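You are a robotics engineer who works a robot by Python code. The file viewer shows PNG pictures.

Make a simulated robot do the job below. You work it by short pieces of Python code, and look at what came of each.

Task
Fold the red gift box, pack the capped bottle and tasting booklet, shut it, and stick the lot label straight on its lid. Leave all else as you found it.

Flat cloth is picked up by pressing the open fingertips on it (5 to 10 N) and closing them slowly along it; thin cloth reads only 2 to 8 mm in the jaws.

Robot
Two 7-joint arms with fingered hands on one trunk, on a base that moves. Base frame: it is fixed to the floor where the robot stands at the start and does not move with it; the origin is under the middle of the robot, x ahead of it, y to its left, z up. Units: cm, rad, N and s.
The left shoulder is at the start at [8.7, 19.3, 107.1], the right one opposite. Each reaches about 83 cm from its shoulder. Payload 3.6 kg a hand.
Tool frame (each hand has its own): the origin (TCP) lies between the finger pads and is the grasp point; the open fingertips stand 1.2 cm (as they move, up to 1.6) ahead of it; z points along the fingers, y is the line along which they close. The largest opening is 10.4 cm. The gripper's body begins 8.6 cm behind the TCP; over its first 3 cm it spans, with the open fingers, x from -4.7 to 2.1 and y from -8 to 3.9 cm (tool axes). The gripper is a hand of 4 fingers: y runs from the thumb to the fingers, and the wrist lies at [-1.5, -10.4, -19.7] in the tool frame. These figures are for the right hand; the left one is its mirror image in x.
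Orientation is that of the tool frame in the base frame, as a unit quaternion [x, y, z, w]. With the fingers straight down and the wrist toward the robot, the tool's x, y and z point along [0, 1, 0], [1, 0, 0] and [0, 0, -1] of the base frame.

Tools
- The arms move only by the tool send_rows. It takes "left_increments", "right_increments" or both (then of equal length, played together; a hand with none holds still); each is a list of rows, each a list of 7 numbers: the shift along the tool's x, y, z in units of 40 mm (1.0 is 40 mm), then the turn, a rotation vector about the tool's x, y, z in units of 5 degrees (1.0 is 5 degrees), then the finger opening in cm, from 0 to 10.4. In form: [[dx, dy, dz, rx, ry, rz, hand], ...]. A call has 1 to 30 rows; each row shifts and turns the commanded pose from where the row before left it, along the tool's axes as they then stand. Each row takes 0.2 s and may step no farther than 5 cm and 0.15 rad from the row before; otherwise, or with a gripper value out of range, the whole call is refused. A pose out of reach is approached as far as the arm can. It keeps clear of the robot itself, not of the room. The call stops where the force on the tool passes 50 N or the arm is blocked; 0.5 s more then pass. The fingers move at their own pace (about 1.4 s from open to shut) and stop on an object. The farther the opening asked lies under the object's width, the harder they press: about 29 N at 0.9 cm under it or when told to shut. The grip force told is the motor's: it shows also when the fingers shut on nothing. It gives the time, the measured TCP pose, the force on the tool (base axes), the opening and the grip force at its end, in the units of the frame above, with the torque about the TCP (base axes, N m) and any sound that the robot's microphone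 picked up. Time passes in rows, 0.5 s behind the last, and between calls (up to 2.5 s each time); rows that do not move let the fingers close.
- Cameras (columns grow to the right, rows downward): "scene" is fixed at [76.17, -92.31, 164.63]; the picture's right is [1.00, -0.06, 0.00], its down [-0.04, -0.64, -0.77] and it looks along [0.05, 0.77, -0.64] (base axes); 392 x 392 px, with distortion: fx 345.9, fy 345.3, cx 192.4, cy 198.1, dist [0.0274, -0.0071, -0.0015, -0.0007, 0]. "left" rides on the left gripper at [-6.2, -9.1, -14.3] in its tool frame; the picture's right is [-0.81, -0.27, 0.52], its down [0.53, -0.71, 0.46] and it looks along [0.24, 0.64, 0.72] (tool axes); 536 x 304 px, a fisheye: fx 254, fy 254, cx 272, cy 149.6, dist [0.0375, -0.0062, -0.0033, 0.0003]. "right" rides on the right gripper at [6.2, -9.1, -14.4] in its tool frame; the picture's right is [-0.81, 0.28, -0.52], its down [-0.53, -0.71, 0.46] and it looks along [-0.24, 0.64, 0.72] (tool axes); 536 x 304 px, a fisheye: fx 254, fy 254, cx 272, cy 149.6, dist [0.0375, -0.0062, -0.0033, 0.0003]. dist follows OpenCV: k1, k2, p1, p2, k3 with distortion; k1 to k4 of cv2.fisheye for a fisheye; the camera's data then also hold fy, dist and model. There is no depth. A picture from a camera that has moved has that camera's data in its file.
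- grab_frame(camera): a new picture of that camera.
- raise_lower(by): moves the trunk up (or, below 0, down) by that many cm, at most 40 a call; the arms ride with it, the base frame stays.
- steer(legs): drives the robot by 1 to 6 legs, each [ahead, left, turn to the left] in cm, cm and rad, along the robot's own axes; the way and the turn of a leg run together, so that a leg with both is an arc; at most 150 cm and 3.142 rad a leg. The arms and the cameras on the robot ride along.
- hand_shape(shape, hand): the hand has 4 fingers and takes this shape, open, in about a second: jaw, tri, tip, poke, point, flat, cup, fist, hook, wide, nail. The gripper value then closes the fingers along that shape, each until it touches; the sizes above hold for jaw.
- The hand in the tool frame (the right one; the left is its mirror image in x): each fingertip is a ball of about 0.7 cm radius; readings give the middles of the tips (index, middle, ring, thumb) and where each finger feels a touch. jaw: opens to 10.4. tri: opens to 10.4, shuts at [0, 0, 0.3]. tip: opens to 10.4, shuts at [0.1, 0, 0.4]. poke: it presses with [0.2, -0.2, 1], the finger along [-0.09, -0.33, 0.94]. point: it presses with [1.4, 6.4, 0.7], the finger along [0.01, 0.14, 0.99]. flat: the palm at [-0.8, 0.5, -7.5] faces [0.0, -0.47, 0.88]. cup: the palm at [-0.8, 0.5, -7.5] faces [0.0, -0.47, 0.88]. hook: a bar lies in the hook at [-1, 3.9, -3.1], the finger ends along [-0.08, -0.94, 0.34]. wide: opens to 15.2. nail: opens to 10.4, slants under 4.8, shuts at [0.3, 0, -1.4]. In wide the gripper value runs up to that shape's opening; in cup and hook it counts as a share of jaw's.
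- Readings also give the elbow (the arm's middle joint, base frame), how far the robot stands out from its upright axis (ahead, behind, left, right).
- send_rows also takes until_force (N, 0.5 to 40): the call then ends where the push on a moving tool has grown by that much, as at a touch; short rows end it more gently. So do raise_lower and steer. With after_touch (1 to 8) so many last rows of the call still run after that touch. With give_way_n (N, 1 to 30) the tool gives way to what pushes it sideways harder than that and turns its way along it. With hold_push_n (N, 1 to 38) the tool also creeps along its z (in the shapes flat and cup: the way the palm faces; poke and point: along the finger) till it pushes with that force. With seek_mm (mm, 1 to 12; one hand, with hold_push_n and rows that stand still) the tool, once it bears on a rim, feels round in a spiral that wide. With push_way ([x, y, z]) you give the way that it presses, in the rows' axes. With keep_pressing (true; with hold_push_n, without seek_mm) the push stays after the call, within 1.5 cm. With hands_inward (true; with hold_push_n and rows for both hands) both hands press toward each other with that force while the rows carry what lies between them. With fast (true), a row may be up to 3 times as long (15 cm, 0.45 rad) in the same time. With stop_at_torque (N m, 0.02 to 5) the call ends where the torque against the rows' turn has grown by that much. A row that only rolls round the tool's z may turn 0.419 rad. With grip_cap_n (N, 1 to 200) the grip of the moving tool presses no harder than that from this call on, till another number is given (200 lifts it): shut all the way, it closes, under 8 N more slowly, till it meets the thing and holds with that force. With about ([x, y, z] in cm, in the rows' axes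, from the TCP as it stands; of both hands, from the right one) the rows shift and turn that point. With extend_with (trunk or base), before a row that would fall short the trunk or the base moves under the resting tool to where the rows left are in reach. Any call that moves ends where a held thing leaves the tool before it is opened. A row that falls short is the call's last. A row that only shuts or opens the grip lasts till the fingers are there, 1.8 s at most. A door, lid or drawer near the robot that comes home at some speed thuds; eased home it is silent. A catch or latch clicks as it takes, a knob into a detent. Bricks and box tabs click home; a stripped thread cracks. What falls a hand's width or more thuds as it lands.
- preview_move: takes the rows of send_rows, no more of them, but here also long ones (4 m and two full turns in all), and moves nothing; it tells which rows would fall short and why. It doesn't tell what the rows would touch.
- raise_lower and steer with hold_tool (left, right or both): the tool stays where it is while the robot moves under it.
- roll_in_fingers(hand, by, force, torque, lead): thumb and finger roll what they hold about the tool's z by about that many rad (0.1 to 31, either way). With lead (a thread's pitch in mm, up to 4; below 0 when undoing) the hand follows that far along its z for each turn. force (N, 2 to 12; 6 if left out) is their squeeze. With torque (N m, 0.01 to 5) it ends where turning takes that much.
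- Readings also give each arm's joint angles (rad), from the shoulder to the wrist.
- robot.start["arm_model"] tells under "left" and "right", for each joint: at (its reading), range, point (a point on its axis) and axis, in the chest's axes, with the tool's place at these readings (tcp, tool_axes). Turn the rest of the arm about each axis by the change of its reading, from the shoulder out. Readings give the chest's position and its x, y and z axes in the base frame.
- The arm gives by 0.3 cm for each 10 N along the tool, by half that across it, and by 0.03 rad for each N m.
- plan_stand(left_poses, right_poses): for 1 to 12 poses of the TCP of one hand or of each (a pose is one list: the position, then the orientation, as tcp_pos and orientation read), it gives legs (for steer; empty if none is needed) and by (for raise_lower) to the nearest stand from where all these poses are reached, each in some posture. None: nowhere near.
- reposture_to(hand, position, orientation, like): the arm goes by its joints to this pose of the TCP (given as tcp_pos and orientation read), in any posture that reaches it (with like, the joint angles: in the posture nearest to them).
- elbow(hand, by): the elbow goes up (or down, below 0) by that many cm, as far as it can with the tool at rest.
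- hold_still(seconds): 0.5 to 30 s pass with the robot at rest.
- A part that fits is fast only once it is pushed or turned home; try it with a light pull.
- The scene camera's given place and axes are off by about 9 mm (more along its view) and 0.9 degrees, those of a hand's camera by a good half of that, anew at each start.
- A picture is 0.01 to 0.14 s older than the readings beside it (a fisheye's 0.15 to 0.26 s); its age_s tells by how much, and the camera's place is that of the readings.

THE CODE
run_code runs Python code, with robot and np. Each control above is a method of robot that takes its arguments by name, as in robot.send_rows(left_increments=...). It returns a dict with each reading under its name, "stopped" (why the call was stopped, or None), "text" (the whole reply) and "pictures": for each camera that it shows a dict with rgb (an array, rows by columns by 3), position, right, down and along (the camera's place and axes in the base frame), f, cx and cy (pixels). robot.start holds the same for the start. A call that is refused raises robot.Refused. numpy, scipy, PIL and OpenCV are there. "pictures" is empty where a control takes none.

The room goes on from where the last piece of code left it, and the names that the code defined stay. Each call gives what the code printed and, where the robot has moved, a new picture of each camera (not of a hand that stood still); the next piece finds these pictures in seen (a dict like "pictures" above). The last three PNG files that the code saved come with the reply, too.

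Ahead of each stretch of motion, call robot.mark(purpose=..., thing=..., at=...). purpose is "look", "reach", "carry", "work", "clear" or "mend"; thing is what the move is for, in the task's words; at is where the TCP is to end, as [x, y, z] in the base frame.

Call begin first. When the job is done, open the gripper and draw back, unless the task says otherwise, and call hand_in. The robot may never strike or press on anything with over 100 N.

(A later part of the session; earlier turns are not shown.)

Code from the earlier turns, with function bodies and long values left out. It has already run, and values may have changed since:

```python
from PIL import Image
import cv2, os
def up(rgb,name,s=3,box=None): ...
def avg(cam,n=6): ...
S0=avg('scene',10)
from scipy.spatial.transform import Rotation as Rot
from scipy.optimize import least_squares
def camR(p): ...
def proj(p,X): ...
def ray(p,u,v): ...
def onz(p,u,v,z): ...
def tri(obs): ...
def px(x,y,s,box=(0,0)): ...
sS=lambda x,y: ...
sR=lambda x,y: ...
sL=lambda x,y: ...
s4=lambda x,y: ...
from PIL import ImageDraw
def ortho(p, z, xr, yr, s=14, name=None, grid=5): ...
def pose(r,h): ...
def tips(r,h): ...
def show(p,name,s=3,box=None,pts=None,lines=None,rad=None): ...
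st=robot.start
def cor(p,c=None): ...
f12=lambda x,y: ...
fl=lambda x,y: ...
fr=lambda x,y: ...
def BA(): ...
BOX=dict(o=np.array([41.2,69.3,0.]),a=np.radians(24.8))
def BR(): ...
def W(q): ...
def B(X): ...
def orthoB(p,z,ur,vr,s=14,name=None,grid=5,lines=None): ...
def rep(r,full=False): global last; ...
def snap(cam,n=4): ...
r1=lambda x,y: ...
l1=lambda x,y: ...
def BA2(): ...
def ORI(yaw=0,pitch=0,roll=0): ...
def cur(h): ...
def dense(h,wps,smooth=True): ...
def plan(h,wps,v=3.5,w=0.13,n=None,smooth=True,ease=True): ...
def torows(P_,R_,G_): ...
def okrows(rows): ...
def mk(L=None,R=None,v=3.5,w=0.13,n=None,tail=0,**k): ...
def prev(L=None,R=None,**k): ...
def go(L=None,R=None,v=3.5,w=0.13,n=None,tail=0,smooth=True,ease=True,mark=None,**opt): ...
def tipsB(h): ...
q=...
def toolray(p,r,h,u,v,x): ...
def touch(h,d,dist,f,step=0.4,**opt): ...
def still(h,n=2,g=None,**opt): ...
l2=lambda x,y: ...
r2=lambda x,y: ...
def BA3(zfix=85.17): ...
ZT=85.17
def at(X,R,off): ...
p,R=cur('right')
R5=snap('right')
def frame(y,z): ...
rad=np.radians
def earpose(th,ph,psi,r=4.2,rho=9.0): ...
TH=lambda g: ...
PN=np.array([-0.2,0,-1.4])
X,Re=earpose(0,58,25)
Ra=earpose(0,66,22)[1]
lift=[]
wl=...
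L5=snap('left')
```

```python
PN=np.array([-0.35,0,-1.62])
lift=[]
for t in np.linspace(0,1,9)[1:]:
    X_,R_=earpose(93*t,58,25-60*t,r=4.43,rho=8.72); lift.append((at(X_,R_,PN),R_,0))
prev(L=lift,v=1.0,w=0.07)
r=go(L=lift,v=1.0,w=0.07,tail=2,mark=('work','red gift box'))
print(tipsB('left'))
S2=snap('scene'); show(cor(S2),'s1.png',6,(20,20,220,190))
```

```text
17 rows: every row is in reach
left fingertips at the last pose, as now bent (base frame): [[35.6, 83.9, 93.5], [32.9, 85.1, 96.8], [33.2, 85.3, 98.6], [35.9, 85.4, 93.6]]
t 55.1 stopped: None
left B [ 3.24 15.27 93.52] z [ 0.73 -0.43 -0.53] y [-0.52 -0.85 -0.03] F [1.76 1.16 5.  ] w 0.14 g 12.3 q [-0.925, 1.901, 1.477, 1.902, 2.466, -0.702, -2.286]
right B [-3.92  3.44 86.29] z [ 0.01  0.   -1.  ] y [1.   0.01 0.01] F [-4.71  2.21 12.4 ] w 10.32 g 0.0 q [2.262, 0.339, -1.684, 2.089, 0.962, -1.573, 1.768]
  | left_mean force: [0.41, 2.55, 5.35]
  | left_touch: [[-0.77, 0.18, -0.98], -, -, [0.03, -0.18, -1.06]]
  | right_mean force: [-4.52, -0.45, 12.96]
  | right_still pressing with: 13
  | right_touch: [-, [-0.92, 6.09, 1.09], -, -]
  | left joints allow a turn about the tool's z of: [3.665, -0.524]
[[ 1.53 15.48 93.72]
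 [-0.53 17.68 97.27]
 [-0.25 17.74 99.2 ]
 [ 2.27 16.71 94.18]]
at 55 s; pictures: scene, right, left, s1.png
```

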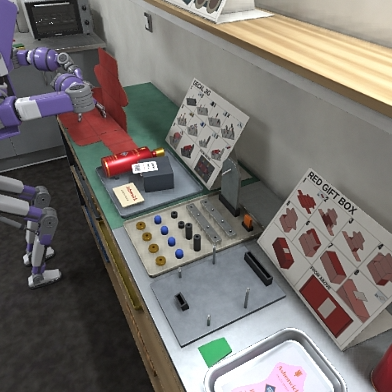

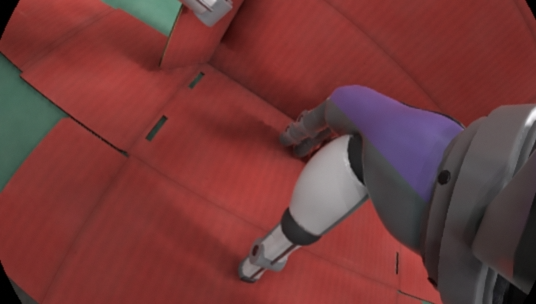

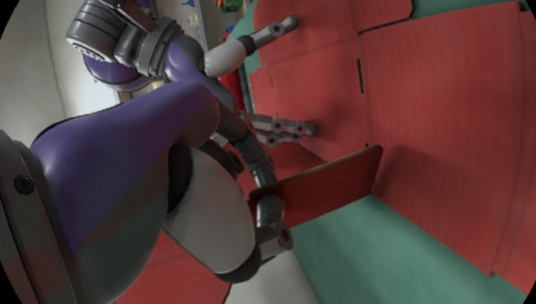

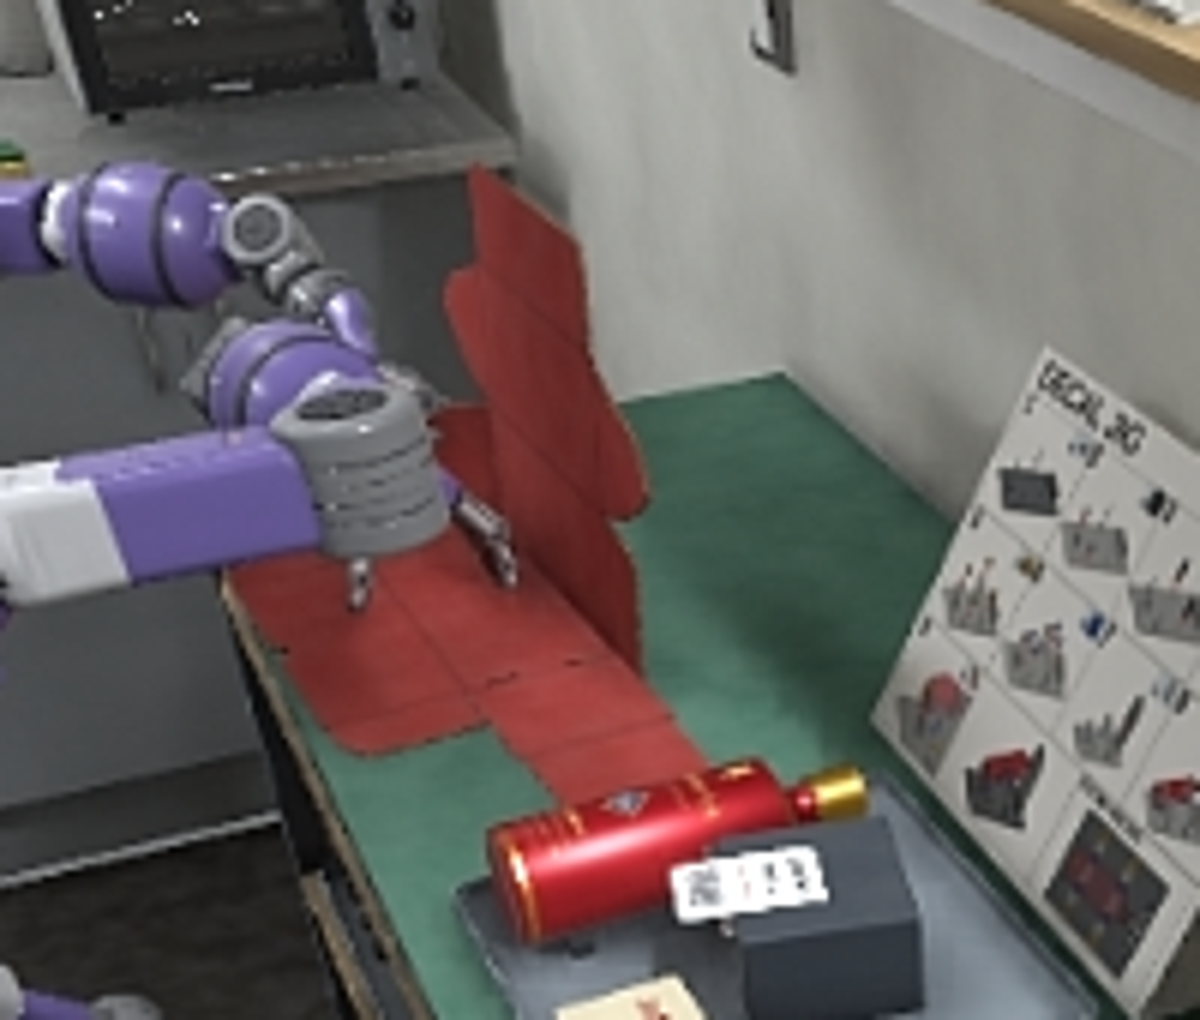

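```python
A=dict(du=0.,dv=0.,yaw=0.,F=0.,Bk=93.,lid=0.,tuck=0.,dL=0.,dR=0.,FL=0.,FR=0.,BL=58.,BR=0.,oL=0.,sL=0.,iL=0.,oR=0.,sR=0.,iR=0.)
def panels(A):
    "each panel: origin, axis a (along hinge), axis b (away from hinge), outline in (a,b); all in frame B"
    Z=np.array([0,0,1.]); c,s=np.cos(rad(A['yaw'])),np.sin(rad(A['yaw'])); U=np.array([c,s,0]);V=np.array([-s,c,0]); O=np.array([A['du'],A['dv'],ZT])
    def fold(b,n,ang): a=rad(ang); return np.cos(a)*b+np.sin(a)*n, -np.sin(a)*b+np.cos(a)*n
    P={}; hw,hl,H,ev=6.2,14.2,11.35,13.8
    P['base']=(O,V,U,[(-hl,-hw),(hl,-hw),(hl,hw),(-hl,hw)])
    for sv in(1,-1):
        for su in(1,-1): P['slot%d%d'%(sv,su)]=(O+U*su*3.25+V*sv*13.62,V,U,[(-.25,-1.25),(.25,-1.25),(.25,1.25),(-.25,1.25)])
    ear=[(0.35,0),(0.35,5.5),(0.8,5.9),(9.55,5.9),(10.9,3.6),(11.05,0)]
    for nm,su,key in(('F',-1,'F'),('B',1,'Bk')):
        b,n=fold(su*U,Z,A[key]); o=O+su*hw*U
        P[nm]=(o,V,b,[(-ev,0),(ev,0),(ev,H),(-ev,H)])
        for sd,sv in(('L',1),('R',-1)):
            e,m=fold(sv*V,n,A[nm+sd]); P[nm+sd]=(o+sv*ev*V,b,e,ear)
        if nm=='B':
            o2=o+H*b; b2,n2=fold(b,n,A['lid']); P['lid']=(o2,V,b2,[(-13.18,0),(13.18,0),(13.18,11.9),(-13.18,11.9)])
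            for sd,sv in(('L',1),('R',-1)):
                e,m=fold(sv*V,n2,A['d'+sd]); P['d'+sd]=(o2+sv*13.18*V,b2,e,[(0.15,0),(0.5,3),(1.3,5),(2.7,7.3),(5.15,10.25),(7.2,9.2),(8.7,7.9),(11.1,0)])
            b3,n3=fold(b2,n2,A['tuck']); P['tuck']=(o2+11.9*b2,V,b3,[(-12.7,0),(12.7,0),(12.7,6.3),(11.6,8),(-11.6,8),(-12.7,6.3)])
    for sd,sv in(('L',1),('R',-1)):
        b,n=fold(sv*V,Z,A['o'+sd]); o=O+sv*hl*V; P['o'+sd]=(o,U,b,[(-6.3,0),(6.3,0),(6.3,11.45),(-6.3,11.45)])
        o=o+11.45*b; b,n=fold(b,n,A['s'+sd]); P['s'+sd]=(o,U,b,[(-5.95,0),(5.95,0),(5.95,.7),(-5.95,.7)])
        o=o+.7*b; b,n=fold(b,n,A['i'+sd]); P['i'+sd]=(o,U,b,[(-5.95,0),(5.95,0),(5.55,11.05),(4.2,11.05),(4.2,11.4),(2.3,11.4),(2.3,11.05),(-2.3,11.05),(-2.3,11.4),(-4.2,11.4),(-4.2,11.05),(-5.55,11.05)])
    return P
def pt(A,nm,a,b): o,x,y,_=panels(A)[nm]; return o+a*x+b*y
def blines(A,only=None):
    L=[]
    for nm,(o,x,y,ol) in panels(A).items():
        if only and nm not in only: continue
        Q=[W(o+a*x+b*y) for a,b in ol]; L+=[(Q[i],Q[(i+1)%len(Q)]) for i in range(len(Q))]
    return L
def fit(obs,keys):
    cs={id(o[0]):cor(o[0]) for o in obs}
    def res(x):
        a=dict(A); a.update(zip(keys,x)); P=panels(a); r=[]
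        for p,u,v,nm,i,j in obs:
            o,X,Y,_=P[nm]; r+=list(proj(cs[id(p)],W(o+i*X+j*Y))[0]-[u,v])
        return np.r_[r,[(xx-A[k])*0.01 for k,xx in zip(keys,x)]]
    s=least_squares(res,[A[k] for k in keys],loss='soft_l1'); A.update(zip(keys,map(float,s.x)))
    print({k:round(A[k],2) for k in keys},'res',s.fun[:2*len(obs)].round(1))
R6=snap('right');L6=snap('left')
fit([(R6,157,128,'slot1-1',0,0),(R6,198.5,80,'slot11',0,0),(R6,128,155,'base',14.2,-6.2),(L6,360,76,'slot1-1',0,0),(L6,494,276,'oL',6.3,11.45),(L6,519,13,'oL',-6.3,11.45),(R6,21,75,'oL',-6.3,11.45),
 (S2,*px(498,680,6,(20,20)),'slot-1-1',0,0),(S2,*px(575,663,6,(20,20)),'slot-11',0,0),(S2,*px(650,500,6,(20,20)),'dR',5.15,10.25),(S2,*px(445,290,6,(20,20)),'dL',5.15,10.25),(S2,*px(475,163,6,(20,20)),'tuck',11.6,8),(L6,374,193,'BL',.35,0)],['du','dv','yaw','Bk'])
show(cor(S2),'s1.png',6,(20,20,220,190),lines=blines(A)); show(cor(R6),'s2.png',3,lines=blines(A)); show(cor(L6),'s3.png',3,lines=blines(A))
```

```text
{'du': -0.39, 'dv': -0.19, 'yaw': 0.64, 'Bk': 85.49} res [  0.7  -0.2  -1.4   0.4   0.8  -2.6   1.1  -0.3  -4.8  -0.4   0.8 -10.5   0.2  -0.9   0.4   0.4   0.8  -0.1   0.   -0.2   0.5   2.1  -0.3  -1.3
  -7.2   0.2]
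at 55 s; pictures: s1.png, s2.png, s3.png
```

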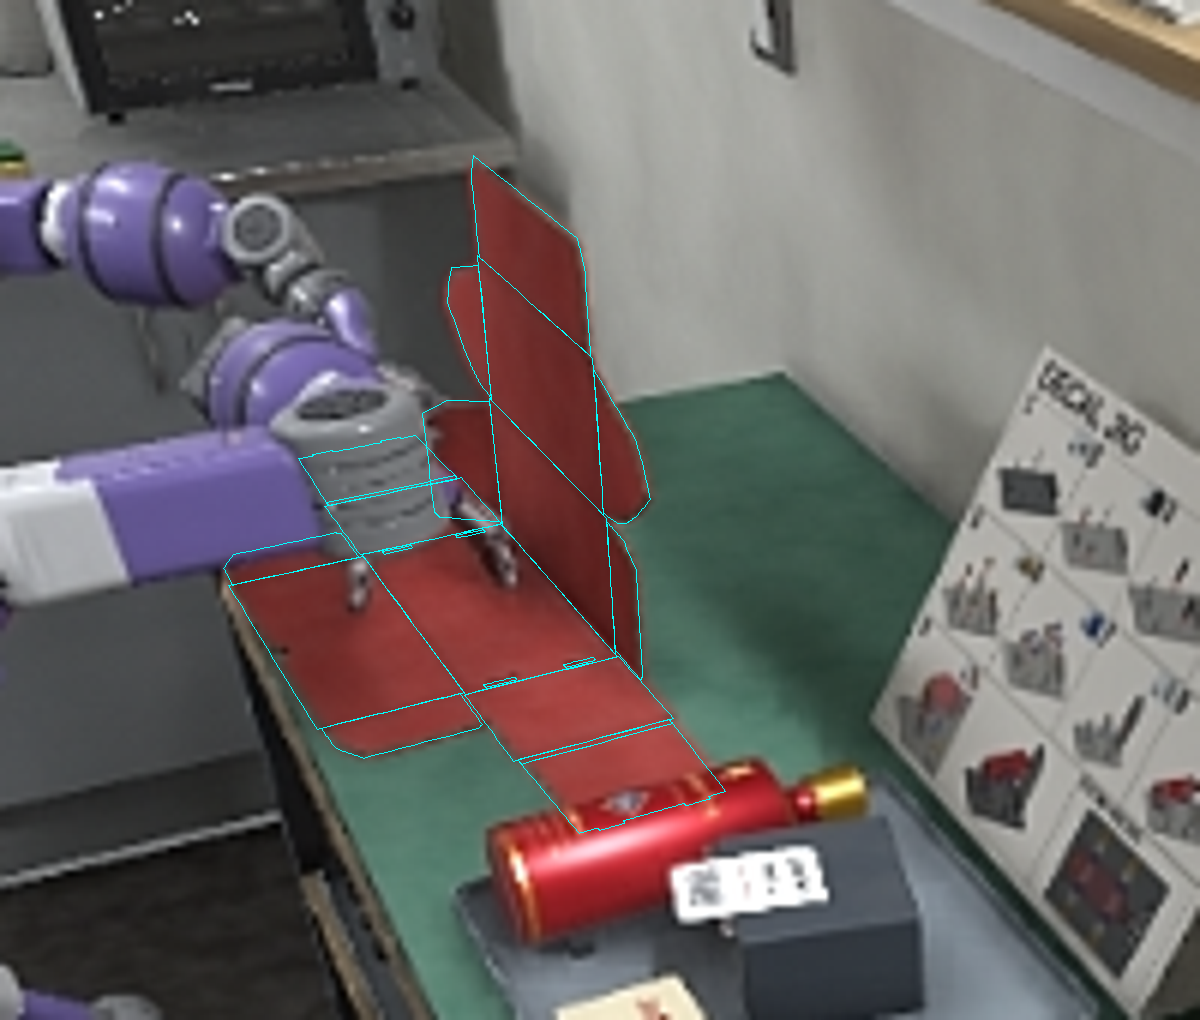

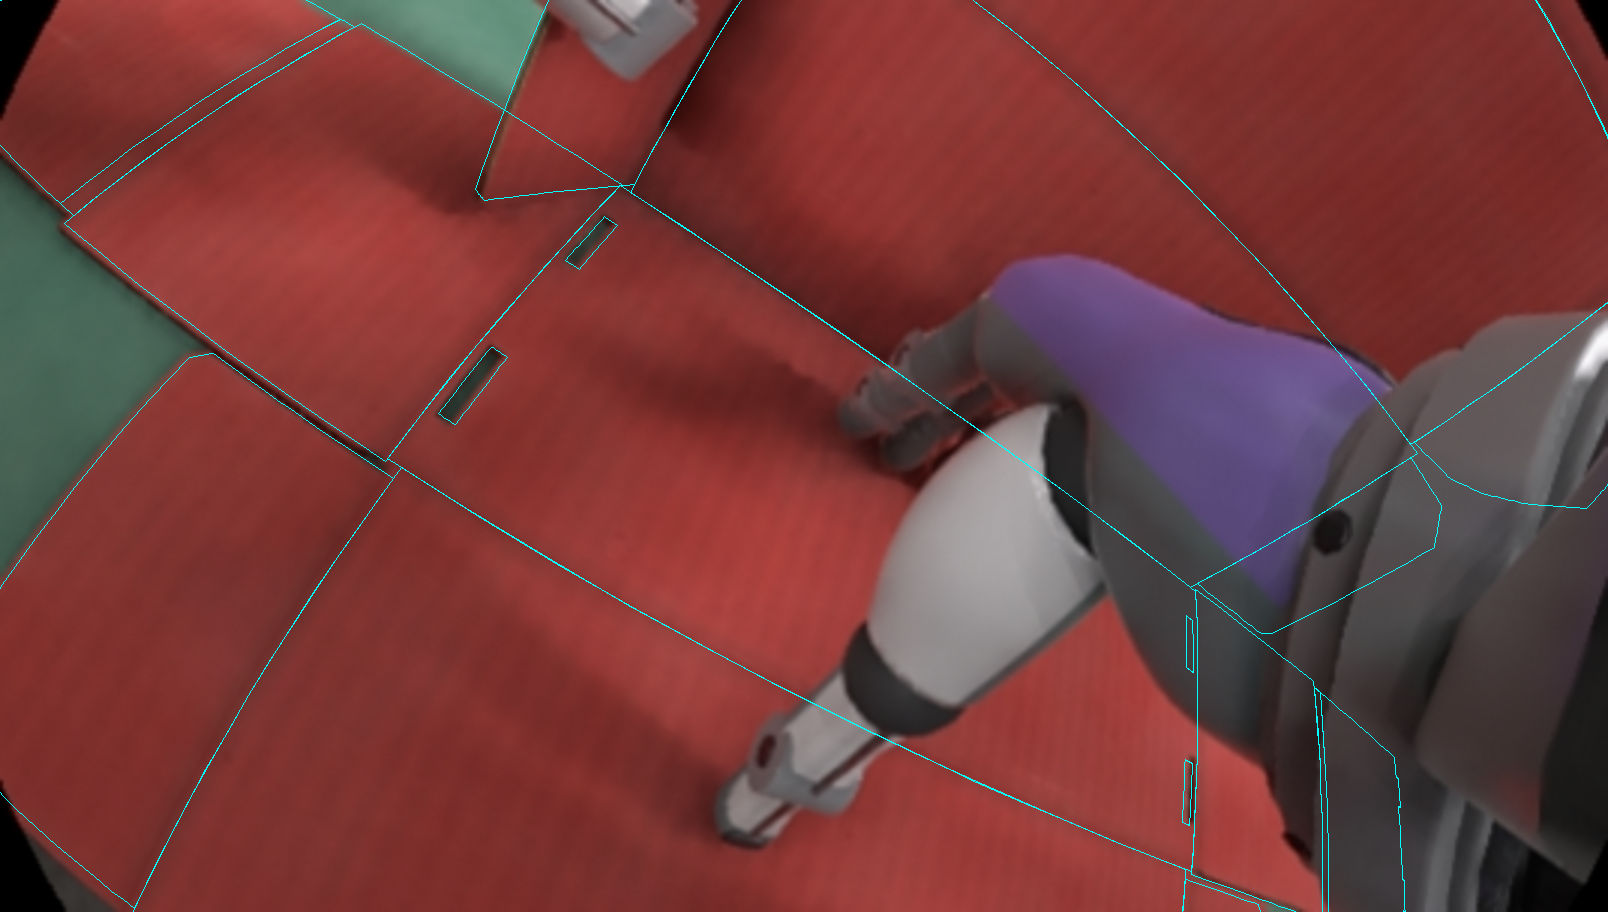

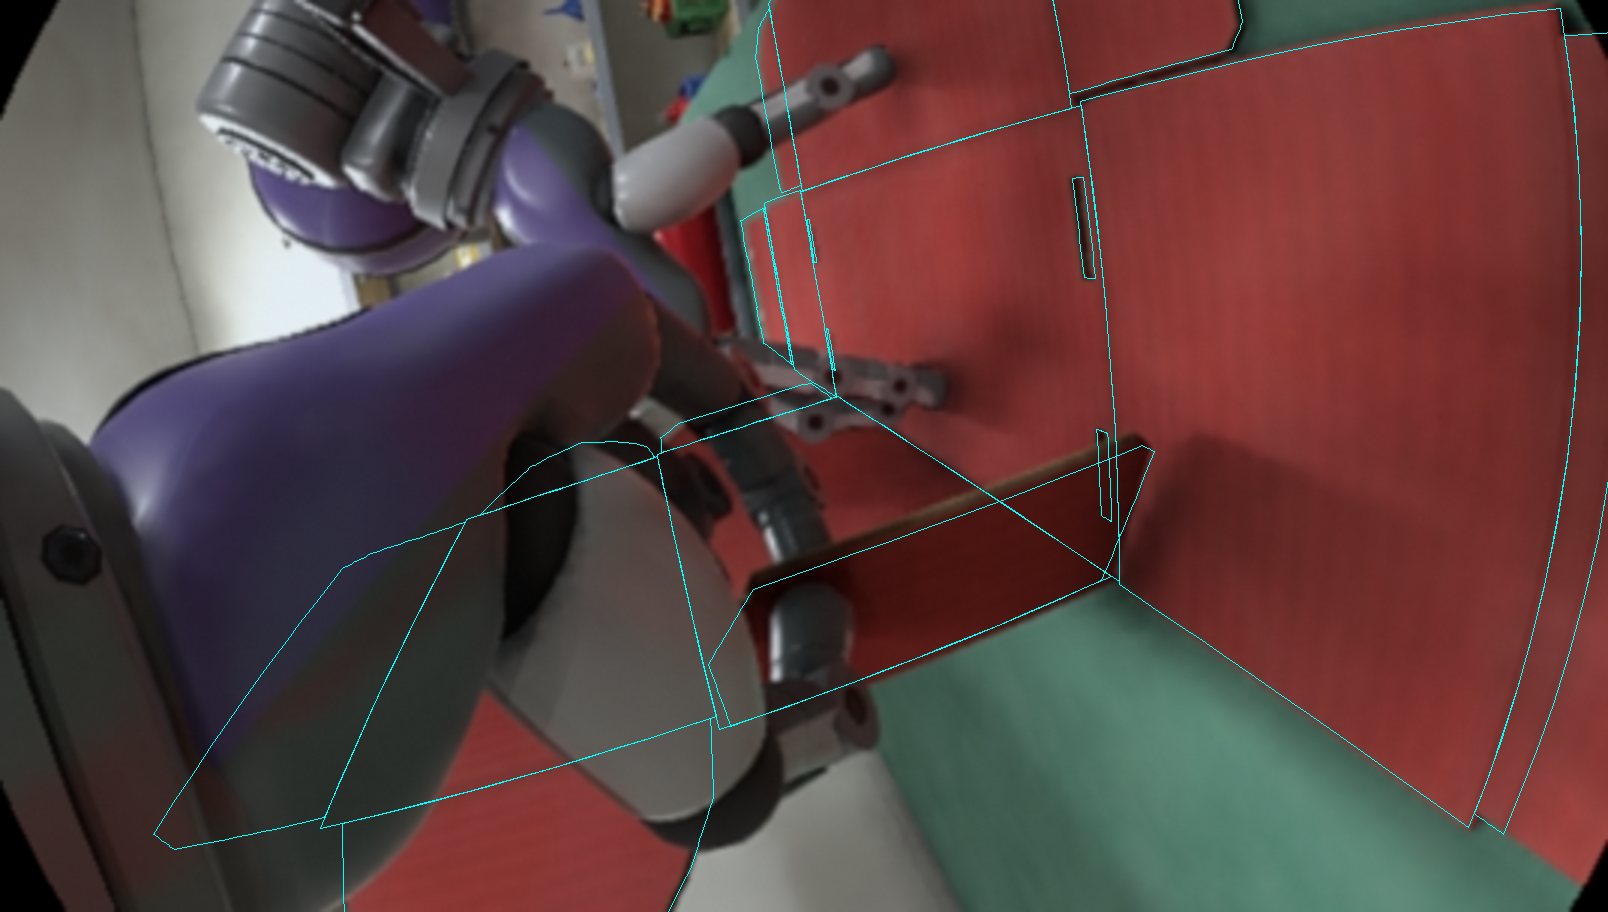

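```python
AM=robot.start['arm_model']
def chestT(r=None):
    r=r or last; M=np.array(r['chest axes']).T; U,_,Vt=np.linalg.svd(M); return np.array(r['chest position']),U@Vt
def rodr(a,t):
    K=np.array([[0,-a[2],a[1]],[a[2],0,-a[0]],[-a[1],a[0],0]]); return np.eye(3)+np.sin(t)*K+(1-np.cos(t))*K@K
_AM={h:(np.array(m['at']),np.array(m['point']),np.array(m['axis'])/np.linalg.norm(m['axis'],axis=1)[:,None],np.array(m['tcp']),Rot.from_matrix(np.array(m['tool_axes']).T).as_matrix(),np.array(m['range'])) for h,m in AM.items()}
def fk(h,q,ch=None):
    q0,Pp,Ax,tcp,TA,_=_AM[h]; cp,cR=ch or chestT(); Rb=BR().inv().as_matrix(); R=Rb@cR; t=Rb@(cp-BOX['o']); J=[];Aa=[]
    for i in range(7):
        J.append(R@Pp[i]+t); Aa.append(R@Ax[i]); Ri=rodr(Ax[i],q[i]-q0[i]); t=t+R@(Pp[i]-Ri@Pp[i]); R=R@Ri
    return R@tcp+t,R@TA,np.array(J),np.array(Aa)
def ik(h,p,R,q,ch=None,it=60,center=0.0):
    q=np.array(q,float); rg=_AM[h][5]; Rm=R.as_matrix(); ch=ch or chestT()
    for k in range(it):
        pp,RR,J,Aa=fk(h,q,ch); e=np.r_[p-pp,20*Rot.from_matrix(Rm@RR.T).as_rotvec()]
        Jm=np.vstack([np.cross(Aa,pp-J).T,20*Aa.T]); Ji=Jm.T@np.linalg.inv(Jm@Jm.T+np.eye(6)*2)
        x=(q-rg.mean(1))/((rg[:,1]-rg[:,0])/2); dq=Ji@e+(np.eye(7)-Ji@Jm)@(-center*x**5)*(k<it-10)
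        m=np.abs(dq).max(); q=np.clip(q+dq*min(1,.3/(m+1e-9)),rg[:,0],rg[:,1])
        if center==0 and np.linalg.norm(e)<.02: break
    return q,np.linalg.norm(e)
def margin(h,q): rg=_AM[h][5]; return np.minimum(q-rg[:,0],rg[:,1]-q).min()
def track(h,poses,q=None,ch=None,verbose=True):
    q=np.array(last[h+'_joint angles'] if q is None else q)
    for w in poses:
        q,e=ik(h,np.array(w[0],float),w[1],q,ch,center=0.15); J=fk(h,q,ch)[2]
        if verbose: print(h,np.array(w[0]),'err %.2f margin %.2f'%(e,margin(h,q)),q,'elbow',J[3],'wrist',J[5])
    return q
for h in('left','right'):
    print(fk(h,last[h+'_joint angles'])[0],cur(h)[0],fk(h,last[h+'_joint angles'])[2][[1,3,5]])
FT=np.array([0,5.9,0.3])
def hug(h,th,rho=25,v=9.5,lag=0):
    s=1 if h=='left' else -1; t=rad(th); w=np.array([np.cos(t),0,np.sin(t)]); n=np.array([-np.sin(t),0,np.cos(t)])
    a=rad(np.interp(th,[45,140],[50,95])); y=np.array([np.sin(a),0,-np.cos(a)])
    R=frame(y,np.array([0,-s,0])+0.25*y*0)
    return (at(np.array([5.8,s*v,85.2])+rho*w-0.8*n,R,FT),R)
for h in('left','right'): track(h,[hug(h,t) for t in(70,45,70,100,140)])
```

```text
[ 3.28 15.35 93.51] [ 3.24 15.27 93.52] [[-42.44  19.41 106.74]
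 [-29.32  47.87 107.06]
 [ -4.97  32.28 105.57]]
[-3.77  3.28 86.37] [-3.92  3.44 86.29] [[-42.8  -19.1  106.75]
 [-12.59 -27.04 109.21]
 [-14.35   1.68 106.01]]
left [  9.9   9.8 111.2] err 32.62 margin 0.00 [-1.15  2.24  2.57  1.81  1.83 -1.01 -3.  ] elbow [-21.43  42.63 105.43] wrist [ -7.74  29.58 127.35]
left [ 19.52   9.8  106.1 ] err 35.03 margin 0.00 [-1.15  2.52  2.57  1.31  1.77 -1.22 -3.  ] elbow [-16.03  36.12 104.44] wrist [  4.57  29.86 123.79]
left [  9.9   9.8 111.2] err 32.60 margin 0.00 [-1.15  2.24  2.57  1.82  1.83 -1.01 -3.  ] elbow [-21.47  42.67 105.44] wrist [ -7.81  29.56 127.35]
left [ -3.48   9.8  111.38] err 27.88 margin 0.00 [-1.08  1.71  1.73  2.34  1.45 -0.16 -3.  ] elbow [-35.    49.86 106.47] wrist [-15.21  28.77 108.08]
left [-18.71   9.8  101.37] err 10.38 margin 0.00 [-0.    0.64  0.52  2.51 -1.35  0.64 -2.33] elbow [-53.8   39.43  85.46] wrist [-27.02  33.9   94.98]
right [  9.9  -9.8 111.2] err 0.00 margin 0.85 [ 1.82  0.89 -0.79  1.66  1.83 -0.87  1.56] elbow [-22.3  -42.17 101.33] wrist [ -0.02 -29.52 114.81]
right [ 19.52  -9.8  106.1 ] err 0.00 margin 0.84 [ 1.85  0.53 -0.65  1.07  1.72 -1.17  1.38] elbow [-15.76 -33.57 100.31] wrist [ 10.56 -29.52 111.67]
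right [  9.9  -9.8 111.2] err 0.00 margin 0.85 [ 1.67  0.75 -0.51  1.66  1.65 -1.05  1.6 ] elbow [-20.93 -39.54  97.48] wrist [ -0.02 -29.52 114.81]
right [ -3.48  -9.8  111.38] err 0.00 margin 0.26 [ 1.26  1.05 -0.24  2.25  1.6  -0.77  1.71] elbow [-30.97 -45.94  95.71] wrist [-13.98 -29.52 112.45]
right [-18.71  -9.8  101.37] err 9.38 margin 0.00 [ 0.07  0.61  0.5   2.51  1.77 -0.71  0.84] elbow [-53.32 -38.02  84.08] wrist [-27.02 -33.43  95.28]
at 55 s; pictures: none, as the robot has not moved
```

```python
def intool(p,r,h,u,v,x):
    c=cor(p); P_,R_=pose(r,h); o=R_.inv().apply(c['position']-P_); d=R_.inv().apply(ray(c,u,v)); return o+d*(x-o[0])/d[0]
def orthoT(p,r,h,x,name,s=36,yr=(-18,10),zr=(-27,3),segs=None):
    P_,R_=pose(r,h); Y,Z=np.meshgrid(np.arange(yr[0],yr[1],1/s),np.arange(zr[0],zr[1],1/s))
    uv=proj(cor(p),P_+R_.apply(np.stack([np.full(Y.size,x),Y.ravel(),Z.ravel()],1))).astype(np.float32).reshape(Y.shape+(2,))
    im=Image.fromarray(cv2.remap(p['rgb'],uv[...,0],uv[...,1],cv2.INTER_CUBIC)); d=ImageDraw.Draw(im,'RGBA')
    for y in range(yr[0],yr[1],2): d.line([((y-yr[0])*s,0),((y-yr[0])*s,im.height)],fill=(255,255,0,60)); d.text(((y-yr[0])*s+2,2),str(y),fill=(255,255,0))
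    for z in range(zr[0]+1,zr[1],2): d.line([(0,(z-zr[0])*s),(im.width,(z-zr[0])*s)],fill=(255,255,0,60)); d.text((2,(z-zr[0])*s),str(z),fill=(255,255,0))
    im.save(name)
orthoT(L6,last,'right',0.8,'s1.png')
orthoT(S0,st,'right',-1.5,'s2.png')
```

```text
at 55 s; pictures: s1.png, s2.png
```

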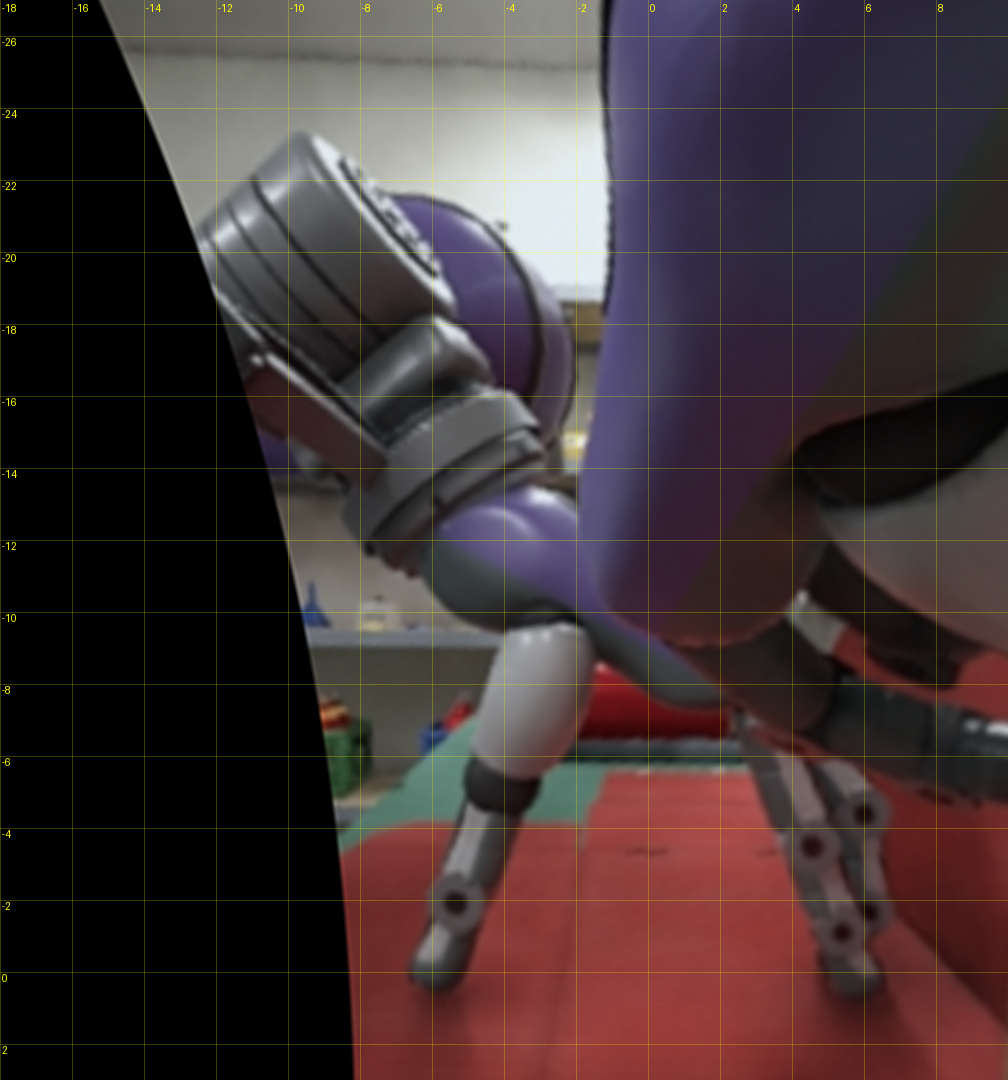

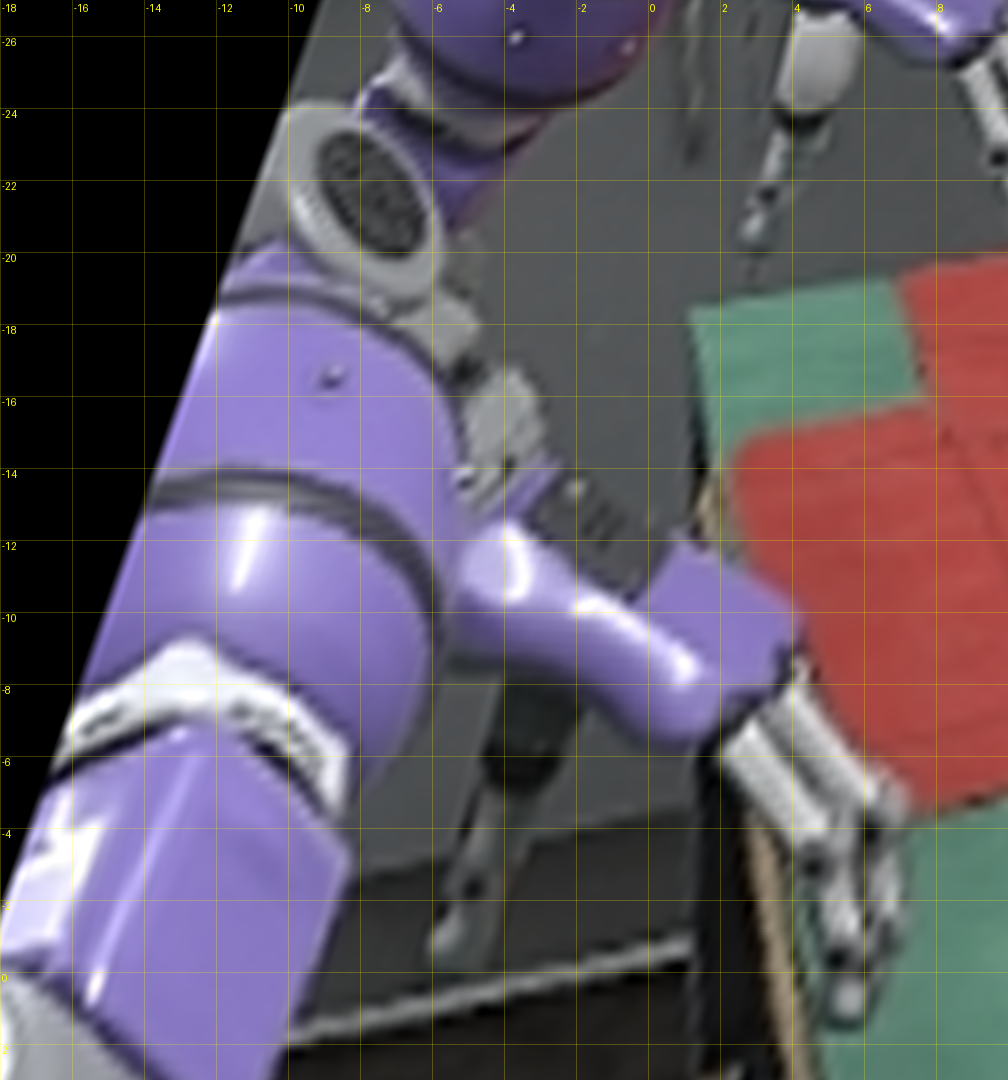

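```python
from matplotlib.path import Path as MPath
def handS(h,g,shape='jaw'):
    S=[]
    def cap(nm,a,b,ra,rb=None):
        a=np.array(a,float);b=np.array(b,float);rb=ra if rb is None else rb;n=max(2,int(np.linalg.norm(b-a)/0.8)+1)
        for t in np.linspace(0,1,n): S.append((nm,*(a+(b-a)*t),ra+(rb-ra)*t))
    f=g/10.4; li=lambda c,o:np.array(c)+(np.array(o)-np.array(c))*f
    sl=shape=='nail' and g<5
    tt=np.array([0.1,-(g/2+.8),-1.5]) if sl else li([0,-.8,.3],[0,-5.9,.2]); ip=tt+[0,-2.3,-1.0] if sl else li([0,-2.1,-1.7],[0,-5.35,-2]); mc=np.array([0,-4.1,-5.6]) if sl else li([0,-3,-4.9],[0,-4.1,-5.3])
    if shape=='wide': tt,ip,mc=li([0,-.8,.3],[0,-5.9,.2]),li([0,-2.1,-1.7],[0,-5.35,-2]),li([0,-3,-4.9],[0,-4.1,-5.3]); tt[2]-=max(0,g-10.4)*.33; ip[2]-=max(0,g-10.4)*.25
    cap('thumb',[.2,-2.8,-9],mc,1.6,1.3);cap('thumb',mc,ip,.95,1.0 if sl else .85);cap('thumbtip',ip,tt,.75,.7)
    for nm,m,pc,po,tc,to in(('index',[.9,2.2,-7.8],[.8,2.6,-3.1],[.8,4.6,-3.6],[.6,.7,.4],[.65,5.85,.3]),('middle',[-1.1,2.6,-8.3],[-1.1,3.5,-3.6],[-1.1,6.1,-4.6],[-1.1,.7,.4],[-1.1,5.9,.4]),('ring',[-3.1,2,-7.6],[-2.9,2.6,-3.1],[-2.9,4.8,-3.7],[-2.7,.8,0],[-2.8,6,0])):
        pp,t=li(pc,po),li(tc,to)
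        if shape=='wide': t[2]-=max(0,g-10.4)*.33; pp[2]-=max(0,g-10.4)*.3
        if shape in('nail','tip'):
            if nm!='index': pp,t=np.array([m[0],3.2,-3.2]),np.array([m[0]*.82,-.5,-4.9])
            elif sl: t=np.array([.15,g/2+.8,-1.4]); pp=t+[0.4,2.6,-2.4]
            else: t[0]=0
        cap(nm,m,pp,.9,.8);cap(nm+'tip',pp,t,.8,.7)
    for x in(.6,-1.3,-3.2): cap('palm',[x*.6-.5,-4.3,-11.8],[x,1.5,-8.7],2.1,1.4)
    cap('flange',[-1.5,-5.9,-13.7],[-1.5,-10,-19.5],3.4,4.3); S.append(('camera',6.2,-9.1,-14.4,1.5))
    nm=[s[0] for s in S]; X=np.array([s[1:] for s in S],float)
    if h=='left': X[:,0]*=-1
    return nm,X[:,:3],X[:,3]
def pdist(X,pan):
    o,a,b,ol=pan; n=np.cross(a,b); d=X-o; q=np.stack([d@a,d@b],1); h=np.abs(d@n); ol=np.array(ol,float)
    ins=MPath(np.vstack([ol,ol[:1]])).contains_points(q); e=np.full(len(X),1e9)
    for i in range(len(ol)):
        p0,p1=ol[i],ol[(i+1)%len(ol)]; t=np.clip((q-p0)@(p1-p0)/((p1-p0)@(p1-p0)),0,1); e=np.minimum(e,np.linalg.norm(q-p0-t[:,None]*(p1-p0),axis=1))
    return np.where(ins,h,np.hypot(h,e))-0.08
SHAPE={'left':'nail','right':'jaw'}
def clear(h,p,R,g,a=None,lim=1.0,shape=None,skip=()):
    nm,X,r_=handS(h,g,shape or SHAPE[h]); X=np.array(p)+R.apply(X); out={}
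    for k,pan in panels(a or A).items():
        if k.startswith('slot') or k in skip: continue
        d=pdist(X,pan)-r_
        for i in np.argsort(d):
            if d[i]>=lim: break
            out.setdefault(k+':'+nm[i],round(float(d[i]),1))
    d=X[:,2]-r_-85; i=d.argmin()
    if d[i]<lim and X[i,0]>-19.5 and X[i,1]<39: out['table:'+nm[i]]=round(float(d[i]),1)
    return out
def check(h,wps,a=None,lim=1.0,n=12,**k):
    P_,R_,G_=plan(h,wps,n=n,ease=False); q=last[h+'_joint angles']
    for i in range(len(P_)):
        q,e=ik(h,P_[i],R_[i],q,center=.1,it=25); print(i,P_[i],'err %.1f mar %.2f'%(e,margin(h,q)),clear(h,P_[i],R_[i],G_[i],a(i/n) if callable(a) else a,lim,**k))
def AA(**k): a=dict(A); a.update(k); return a
def onpanel(a,nm,i,j,off):
    o,x,y,_=panels(a)[nm]; n=np.cross(x,y); return o+i*x+j*y+off*n   # sign by caller
def pushT(th,lid,R,v=-9.8,j=3.0,tip=FT):
    a=AA(Bk=th,lid=lid); o,x,y,_=panels(a)['tuck']; n=np.cross(y,x); return at(o+v*x+j*y-0.8*n,R,tip),a
def hugR(a): a=rad(a); return frame([np.sin(a),0,-np.cos(a)],[0,1,0])
p68,_=pushT(65,7,hugR(66)); print(p68)
wr=[([-6,-3,93],ORI(0,0,15),10.4),([-4,-19,104],ORI(0,-5,55)),([3.5,-22,112],hugR(70)),(p68+[0,-8,0.8],hugR(66)),(p68,hugR(66))]
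check('right',wr,n=14)
q=track('right',wr,verbose=False)
for th,lid,R in[(68,12,hugR(66)),(85,22,frame([.9,.1,-.35],[-.2,1,-.1])),(100,25,frame([.85,.3,-.3],[-.4,.85,-.3])),(115,28,frame([.75,.55,-.1],[-.5,.6,-.55])),(130,28,frame([.6,.8,0.05],[-.5,.45,-.75]))]:
    p,a=pushT(th,lid,R); q=track('right',[(p,R)],q); print('   ',clear('right',p,R,10.4,a))
```

```text
Traceback (most recent call last):
  File "code29", line 2, in <module>
    from matplotlib.path import Path as MPath
ModuleNotFoundError: No module named 'matplotlib'
at 55 s; pictures: none, as the robot has not moved
```

```python
def handS(h,g,shape='jaw'):
    S=[]
    def cap(nm,a,b,ra,rb=None):
        a=np.array(a,float);b=np.array(b,float);rb=ra if rb is None else rb;n=max(2,int(np.linalg.norm(b-a)/0.8)+1)
        for t in np.linspace(0,1,n): S.append((nm,*(a+(b-a)*t),ra+(rb-ra)*t))
    f=g/10.4; li=lambda c,o:np.array(c)+(np.array(o)-np.array(c))*f
    sl=shape=='nail' and g<5
    tt=np.array([0.1,-(g/2+.8),-1.5]) if sl else li([0,-.8,.3],[0,-5.9,.2]); ip=tt+[0,-2.3,-1.0] if sl else li([0,-2.1,-1.7],[0,-5.35,-2]); mc=np.array([0,-4.1,-5.6]) if sl else li([0,-3,-4.9],[0,-4.1,-5.3])
    if shape=='wide': tt[2]-=max(0,g-10.4)*.33; ip[2]-=max(0,g-10.4)*.25
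    cap('thumb',[.2,-2.8,-9],mc,1.6,1.3);cap('thumb',mc,ip,.95,1.0 if sl else .85);cap('thumbtip',ip,tt,.75,.7)
    for nm,m,pc,po,tc,to in(('index',[.9,2.2,-7.8],[.8,2.6,-3.1],[.8,4.6,-3.6],[.6,.7,.4],[.65,5.85,.3]),('middle',[-1.1,2.6,-8.3],[-1.1,3.5,-3.6],[-1.1,6.1,-4.6],[-1.1,.7,.4],[-1.1,5.9,.4]),('ring',[-3.1,2,-7.6],[-2.9,2.6,-3.1],[-2.9,4.8,-3.7],[-2.7,.8,0],[-2.8,6,0])):
        pp,t=li(pc,po),li(tc,to)
        if shape=='wide': t[2]-=max(0,g-10.4)*.33; pp[2]-=max(0,g-10.4)*.3
        if shape in('nail','tip'):
            if nm!='index': pp,t=np.array([m[0],3.2,-3.2]),np.array([m[0]*.82,-.5,-4.9])
            elif sl: t=np.array([.15,g/2+.8,-1.4]); pp=t+[0.4,2.6,-2.4]
            else: t[0]=0
        cap(nm,m,pp,.9,.8);cap(nm+'tip',pp,t,.8,.7)
    for x in(.6,-1.3,-3.2): cap('palm',[x*.6-.5,-4.3,-11.8],[x,1.5,-8.7],2.1,1.4)
    cap('flange',[-1.5,-5.9,-13.7],[-1.5,-10,-19.5],3.4,4.3); S.append(('camera',6.2,-9.1,-14.4,1.5))
    nm=[s[0] for s in S]; X=np.array([s[1:] for s in S],float)
    if h=='left': X[:,0]*=-1
    return nm,X[:,:3],X[:,3]
def pdist(X,pan):
    o,a,b,ol=pan; n=np.cross(a,b); d=X-o; q=np.stack([d@a,d@b],1); h=np.abs(d@n); ol=np.array(ol,float)
    ins=np.zeros(len(X),bool); e=np.full(len(X),1e9)
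    for i in range(len(ol)):
        p0,p1=ol[i],ol[(i+1)%len(ol)]; t=np.clip((q-p0)@(p1-p0)/((p1-p0)@(p1-p0)),0,1); e=np.minimum(e,np.linalg.norm(q-p0-t[:,None]*(p1-p0),axis=1))
        if p0[1]!=p1[1]: ins^=((p0[1]>q[:,1])!=(p1[1]>q[:,1]))&(q[:,0]<p0[0]+(q[:,1]-p0[1])*(p1[0]-p0[0])/(p1[1]-p0[1]))
    return np.where(ins,h,np.hypot(h,e))-0.08
SHAPE={'left':'nail','right':'jaw'}
def clear(h,p,R,g,a=None,lim=1.0,shape=None,skip=()):
    nm,X,r_=handS(h,g,shape or SHAPE[h]); X=np.array(p)+R.apply(X); out={}
    for k,pan in panels(a or A).items():
        if k.startswith('slot') or k in skip: continue
        d=pdist(X,pan)-r_
        for i in np.argsort(d):
            if d[i]>=lim: break
            out.setdefault(k+':'+nm[i],round(float(d[i]),1))
    d=X[:,2]-r_-85; i=d.argmin()
    if d[i]<lim and X[i,0]>-19.5 and X[i,1]<39: out['table:'+nm[i]]=round(float(d[i]),1)
    return out
def check(h,wps,a=None,lim=1.0,n=12,**k):
    P_,R_,G_=plan(h,wps,n=n,ease=False); q=last[h+'_joint angles']
    for i in range(len(P_)):
        q,e=ik(h,P_[i],R_[i],q,center=.1,it=25); print(i,P_[i],'err %.1f mar %.2f'%(e,margin(h,q)),clear(h,P_[i],R_[i],G_[i],a(i/n) if callable(a) else a,lim,**k))
def AA(**k): a=dict(A); a.update(k); return a
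def pushT(th,lid,R,v=-9.8,j=3.0,tip=FT):
    a=AA(Bk=th,lid=lid); o,x,y,_=panels(a)['tuck']; n=np.cross(y,x); return at(o+v*x+j*y-0.8*n,R,tip),a
def hugR(a): a=rad(a); return frame([np.sin(a),0,-np.cos(a)],[0,1,0])
p68,_=pushT(65,7,hugR(66)); print(p68)
wr=[([-6,-3,93],ORI(0,0,15),10.4),([-4,-19,104],ORI(0,-5,55)),([3.5,-22,112],hugR(70)),(p68+[0,-8,0.8],hugR(66)),(p68,hugR(66))]
check('right',wr,n=14)
q=track('right',wr,verbose=False)
for th,lid,R in[(68,12,hugR(66)),(85,22,frame([.9,.1,-.35],[-.2,1,-.1])),(100,25,frame([.85,.3,-.3],[-.4,.85,-.3])),(115,28,frame([.75,.55,-.1],[-.5,.6,-.55])),(130,28,frame([.6,.8,0.05],[-.5,.45,-.75]))]:
    p,a=pushT(th,lid,R); q=track('right',[(p,R)],q); print('   ',clear('right',p,R,10.4,a))
```

```text
[ 10.69 -10.11 111.78]
0 [-3.92  3.44 86.29] err 0.0 mar 0.42 {'base:middletip': -0.0, 'base:indextip': 0.1, 'base:ringtip': 0.4, 'F:thumbtip': 0.1, 'table:middletip': 0.2}
1 [-5.3   0.48 89.64] err 0.0 mar 0.27 {}
2 [-5.99 -2.71 92.75] err 0.0 mar 0.16 {}
3 [-5.88 -6.58 95.59] err 0.0 mar 0.13 {}
4 [ -5.51 -11.12  98.28] err 0.0 mar 0.18 {}
5 [ -4.95 -15.38 100.81] err 0.0 mar 0.28 {}
6 [ -4.27 -18.4  103.19] err 0.0 mar 0.41 {}
7 [ -3.39 -19.75 105.49] err 0.0 mar 0.50 {}
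8 [ -1.95 -20.78 107.94] err 0.0 mar 0.58 {}
9 [ -0.   -21.54 110.13] err 0.0 mar 0.56 {}
10 [  2.35 -21.95 111.65] err 0.0 mar 0.57 {}
11 [  5.84 -21.46 112.27] err 0.0 mar 0.70 {}
12 [ 10.41 -18.82 112.57] err 0.0 mar 0.87 {}
13 [ 10.69 -15.26 112.42] err 0.0 mar 0.96 {}
14 [ 10.69 -10.11 111.78] err 0.0 mar 0.88 {}
right [  8.15 -10.13 112.63] err 0.00 margin 0.77 [ 1.61  0.75 -0.42  1.74  1.61 -1.06  1.6 ] elbow [-21.54 -39.75  96.58] wrist [ -2.   -29.85 115.51]
    {'lid:ringtip': -0.5, 'lid:ring': 0.4, 'dR:ringtip': 0.6, 'dR:ring': 0.8, 'tuck:ringtip': -0.7, 'tuck:indextip': -0.7, 'tuck:middletip': -0.2, 'tuck:index': 0.2, 'tuck:ring': 0.6}
right [ -2.05 -11.11 113.14] err 0.00 margin 0.56 [ 1.52  0.9  -0.28  1.96  1.85 -1.18  1.51] elbow [-25.32 -43.14  96.81] wrist [ -8.31 -32.13 117.5 ]
    {'lid:ringtip': 0.3, 'tuck:middletip': -0.7, 'tuck:ringtip': -0.0, 'tuck:indextip': 0.2, 'tuck:index': 0.6}
right [ -9.11 -12.12 110.96] err 0.00 margin 0.50 [ 1.52  0.99 -0.26  2.02  2.04 -1.35  1.26] elbow [-27.13 -44.85  98.19] wrist [-10.75 -32.97 118.89]
    {'lid:ringtip': 0.7, 'tuck:middletip': -0.8, 'tuck:ringtip': -0.4, 'tuck:indextip': 0.4}
right [-14.9  -13.71 105.83] err 0.00 margin 0.40 [ 1.4   1.06 -0.21  2.11  2.16 -1.43  0.75] elbow [-29.82 -46.21  97.87] wrist [-12.61 -32.95 117.02]
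    {'lid:ringtip': 0.2, 'tuck:middletip': -0.6, 'tuck:ringtip': -0.5, 'tuck:indextip': 0.3}
right [-18.34 -14.94 100.02] err 0.00 margin 0.31 [ 1.18  1.12 -0.14  2.2   2.2  -1.43  0.26] elbow [-33.03 -47.13  96.71] wrist [-14.01 -32.62 113.01]
    {'lid:ringtip': -0.2, 'tuck:ringtip': -0.8, 'tuck:middletip': -0.5, 'tuck:indextip': 0.3}
at 55 s; pictures: none, as the robot has not moved
```

```python
prev(R=wr)
r=go(R=wr,v=3.2,w=0.13,mark=('reach','red gift box'))
print(B(last['right_elbow']))
S2=snap('scene'); show(cor(S2),'s1.png',6,(20,20,220,190),lines=blines(A))
```

```text
20 rows: every row is in reach
right fingertips at the last pose, as now bent (base frame): [[60.4, 67.4, 109.0], [59.7, 67.1, 107.5], [59.3, 66.5, 105.9], [50.5, 62.7, 113.5]]
t 59.7 stopped: None
left B [ 3.29 15.25 93.37] z [ 0.73 -0.43 -0.53] y [-0.52 -0.85 -0.03] F [0.7  0.55 4.8 ] w 0.02 g 12.0 q [-0.927, 1.901, 1.477, 1.902, 2.464, -0.702, -2.293]
right B [ 11.48 -10.26 111.02] z [ 0.01  1.   -0.  ] y [ 0.9  -0.01 -0.43] F [ 0.23 -0.44 -0.5 ] w 10.39 g 0.1 q [2.224, 0.988, -1.412, 1.604, 2.267, -0.583, 1.258]
  | left_touch: [[-0.02, 0.07, -1.12], -, -, [-0.2, -0.32, -1.04]]
  | right joints allow a turn about the tool's z of: [1.571, -2.269]
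[-23.59 -43.88 108.16]
at 60 s; pictures: scene, right, s1.png
```

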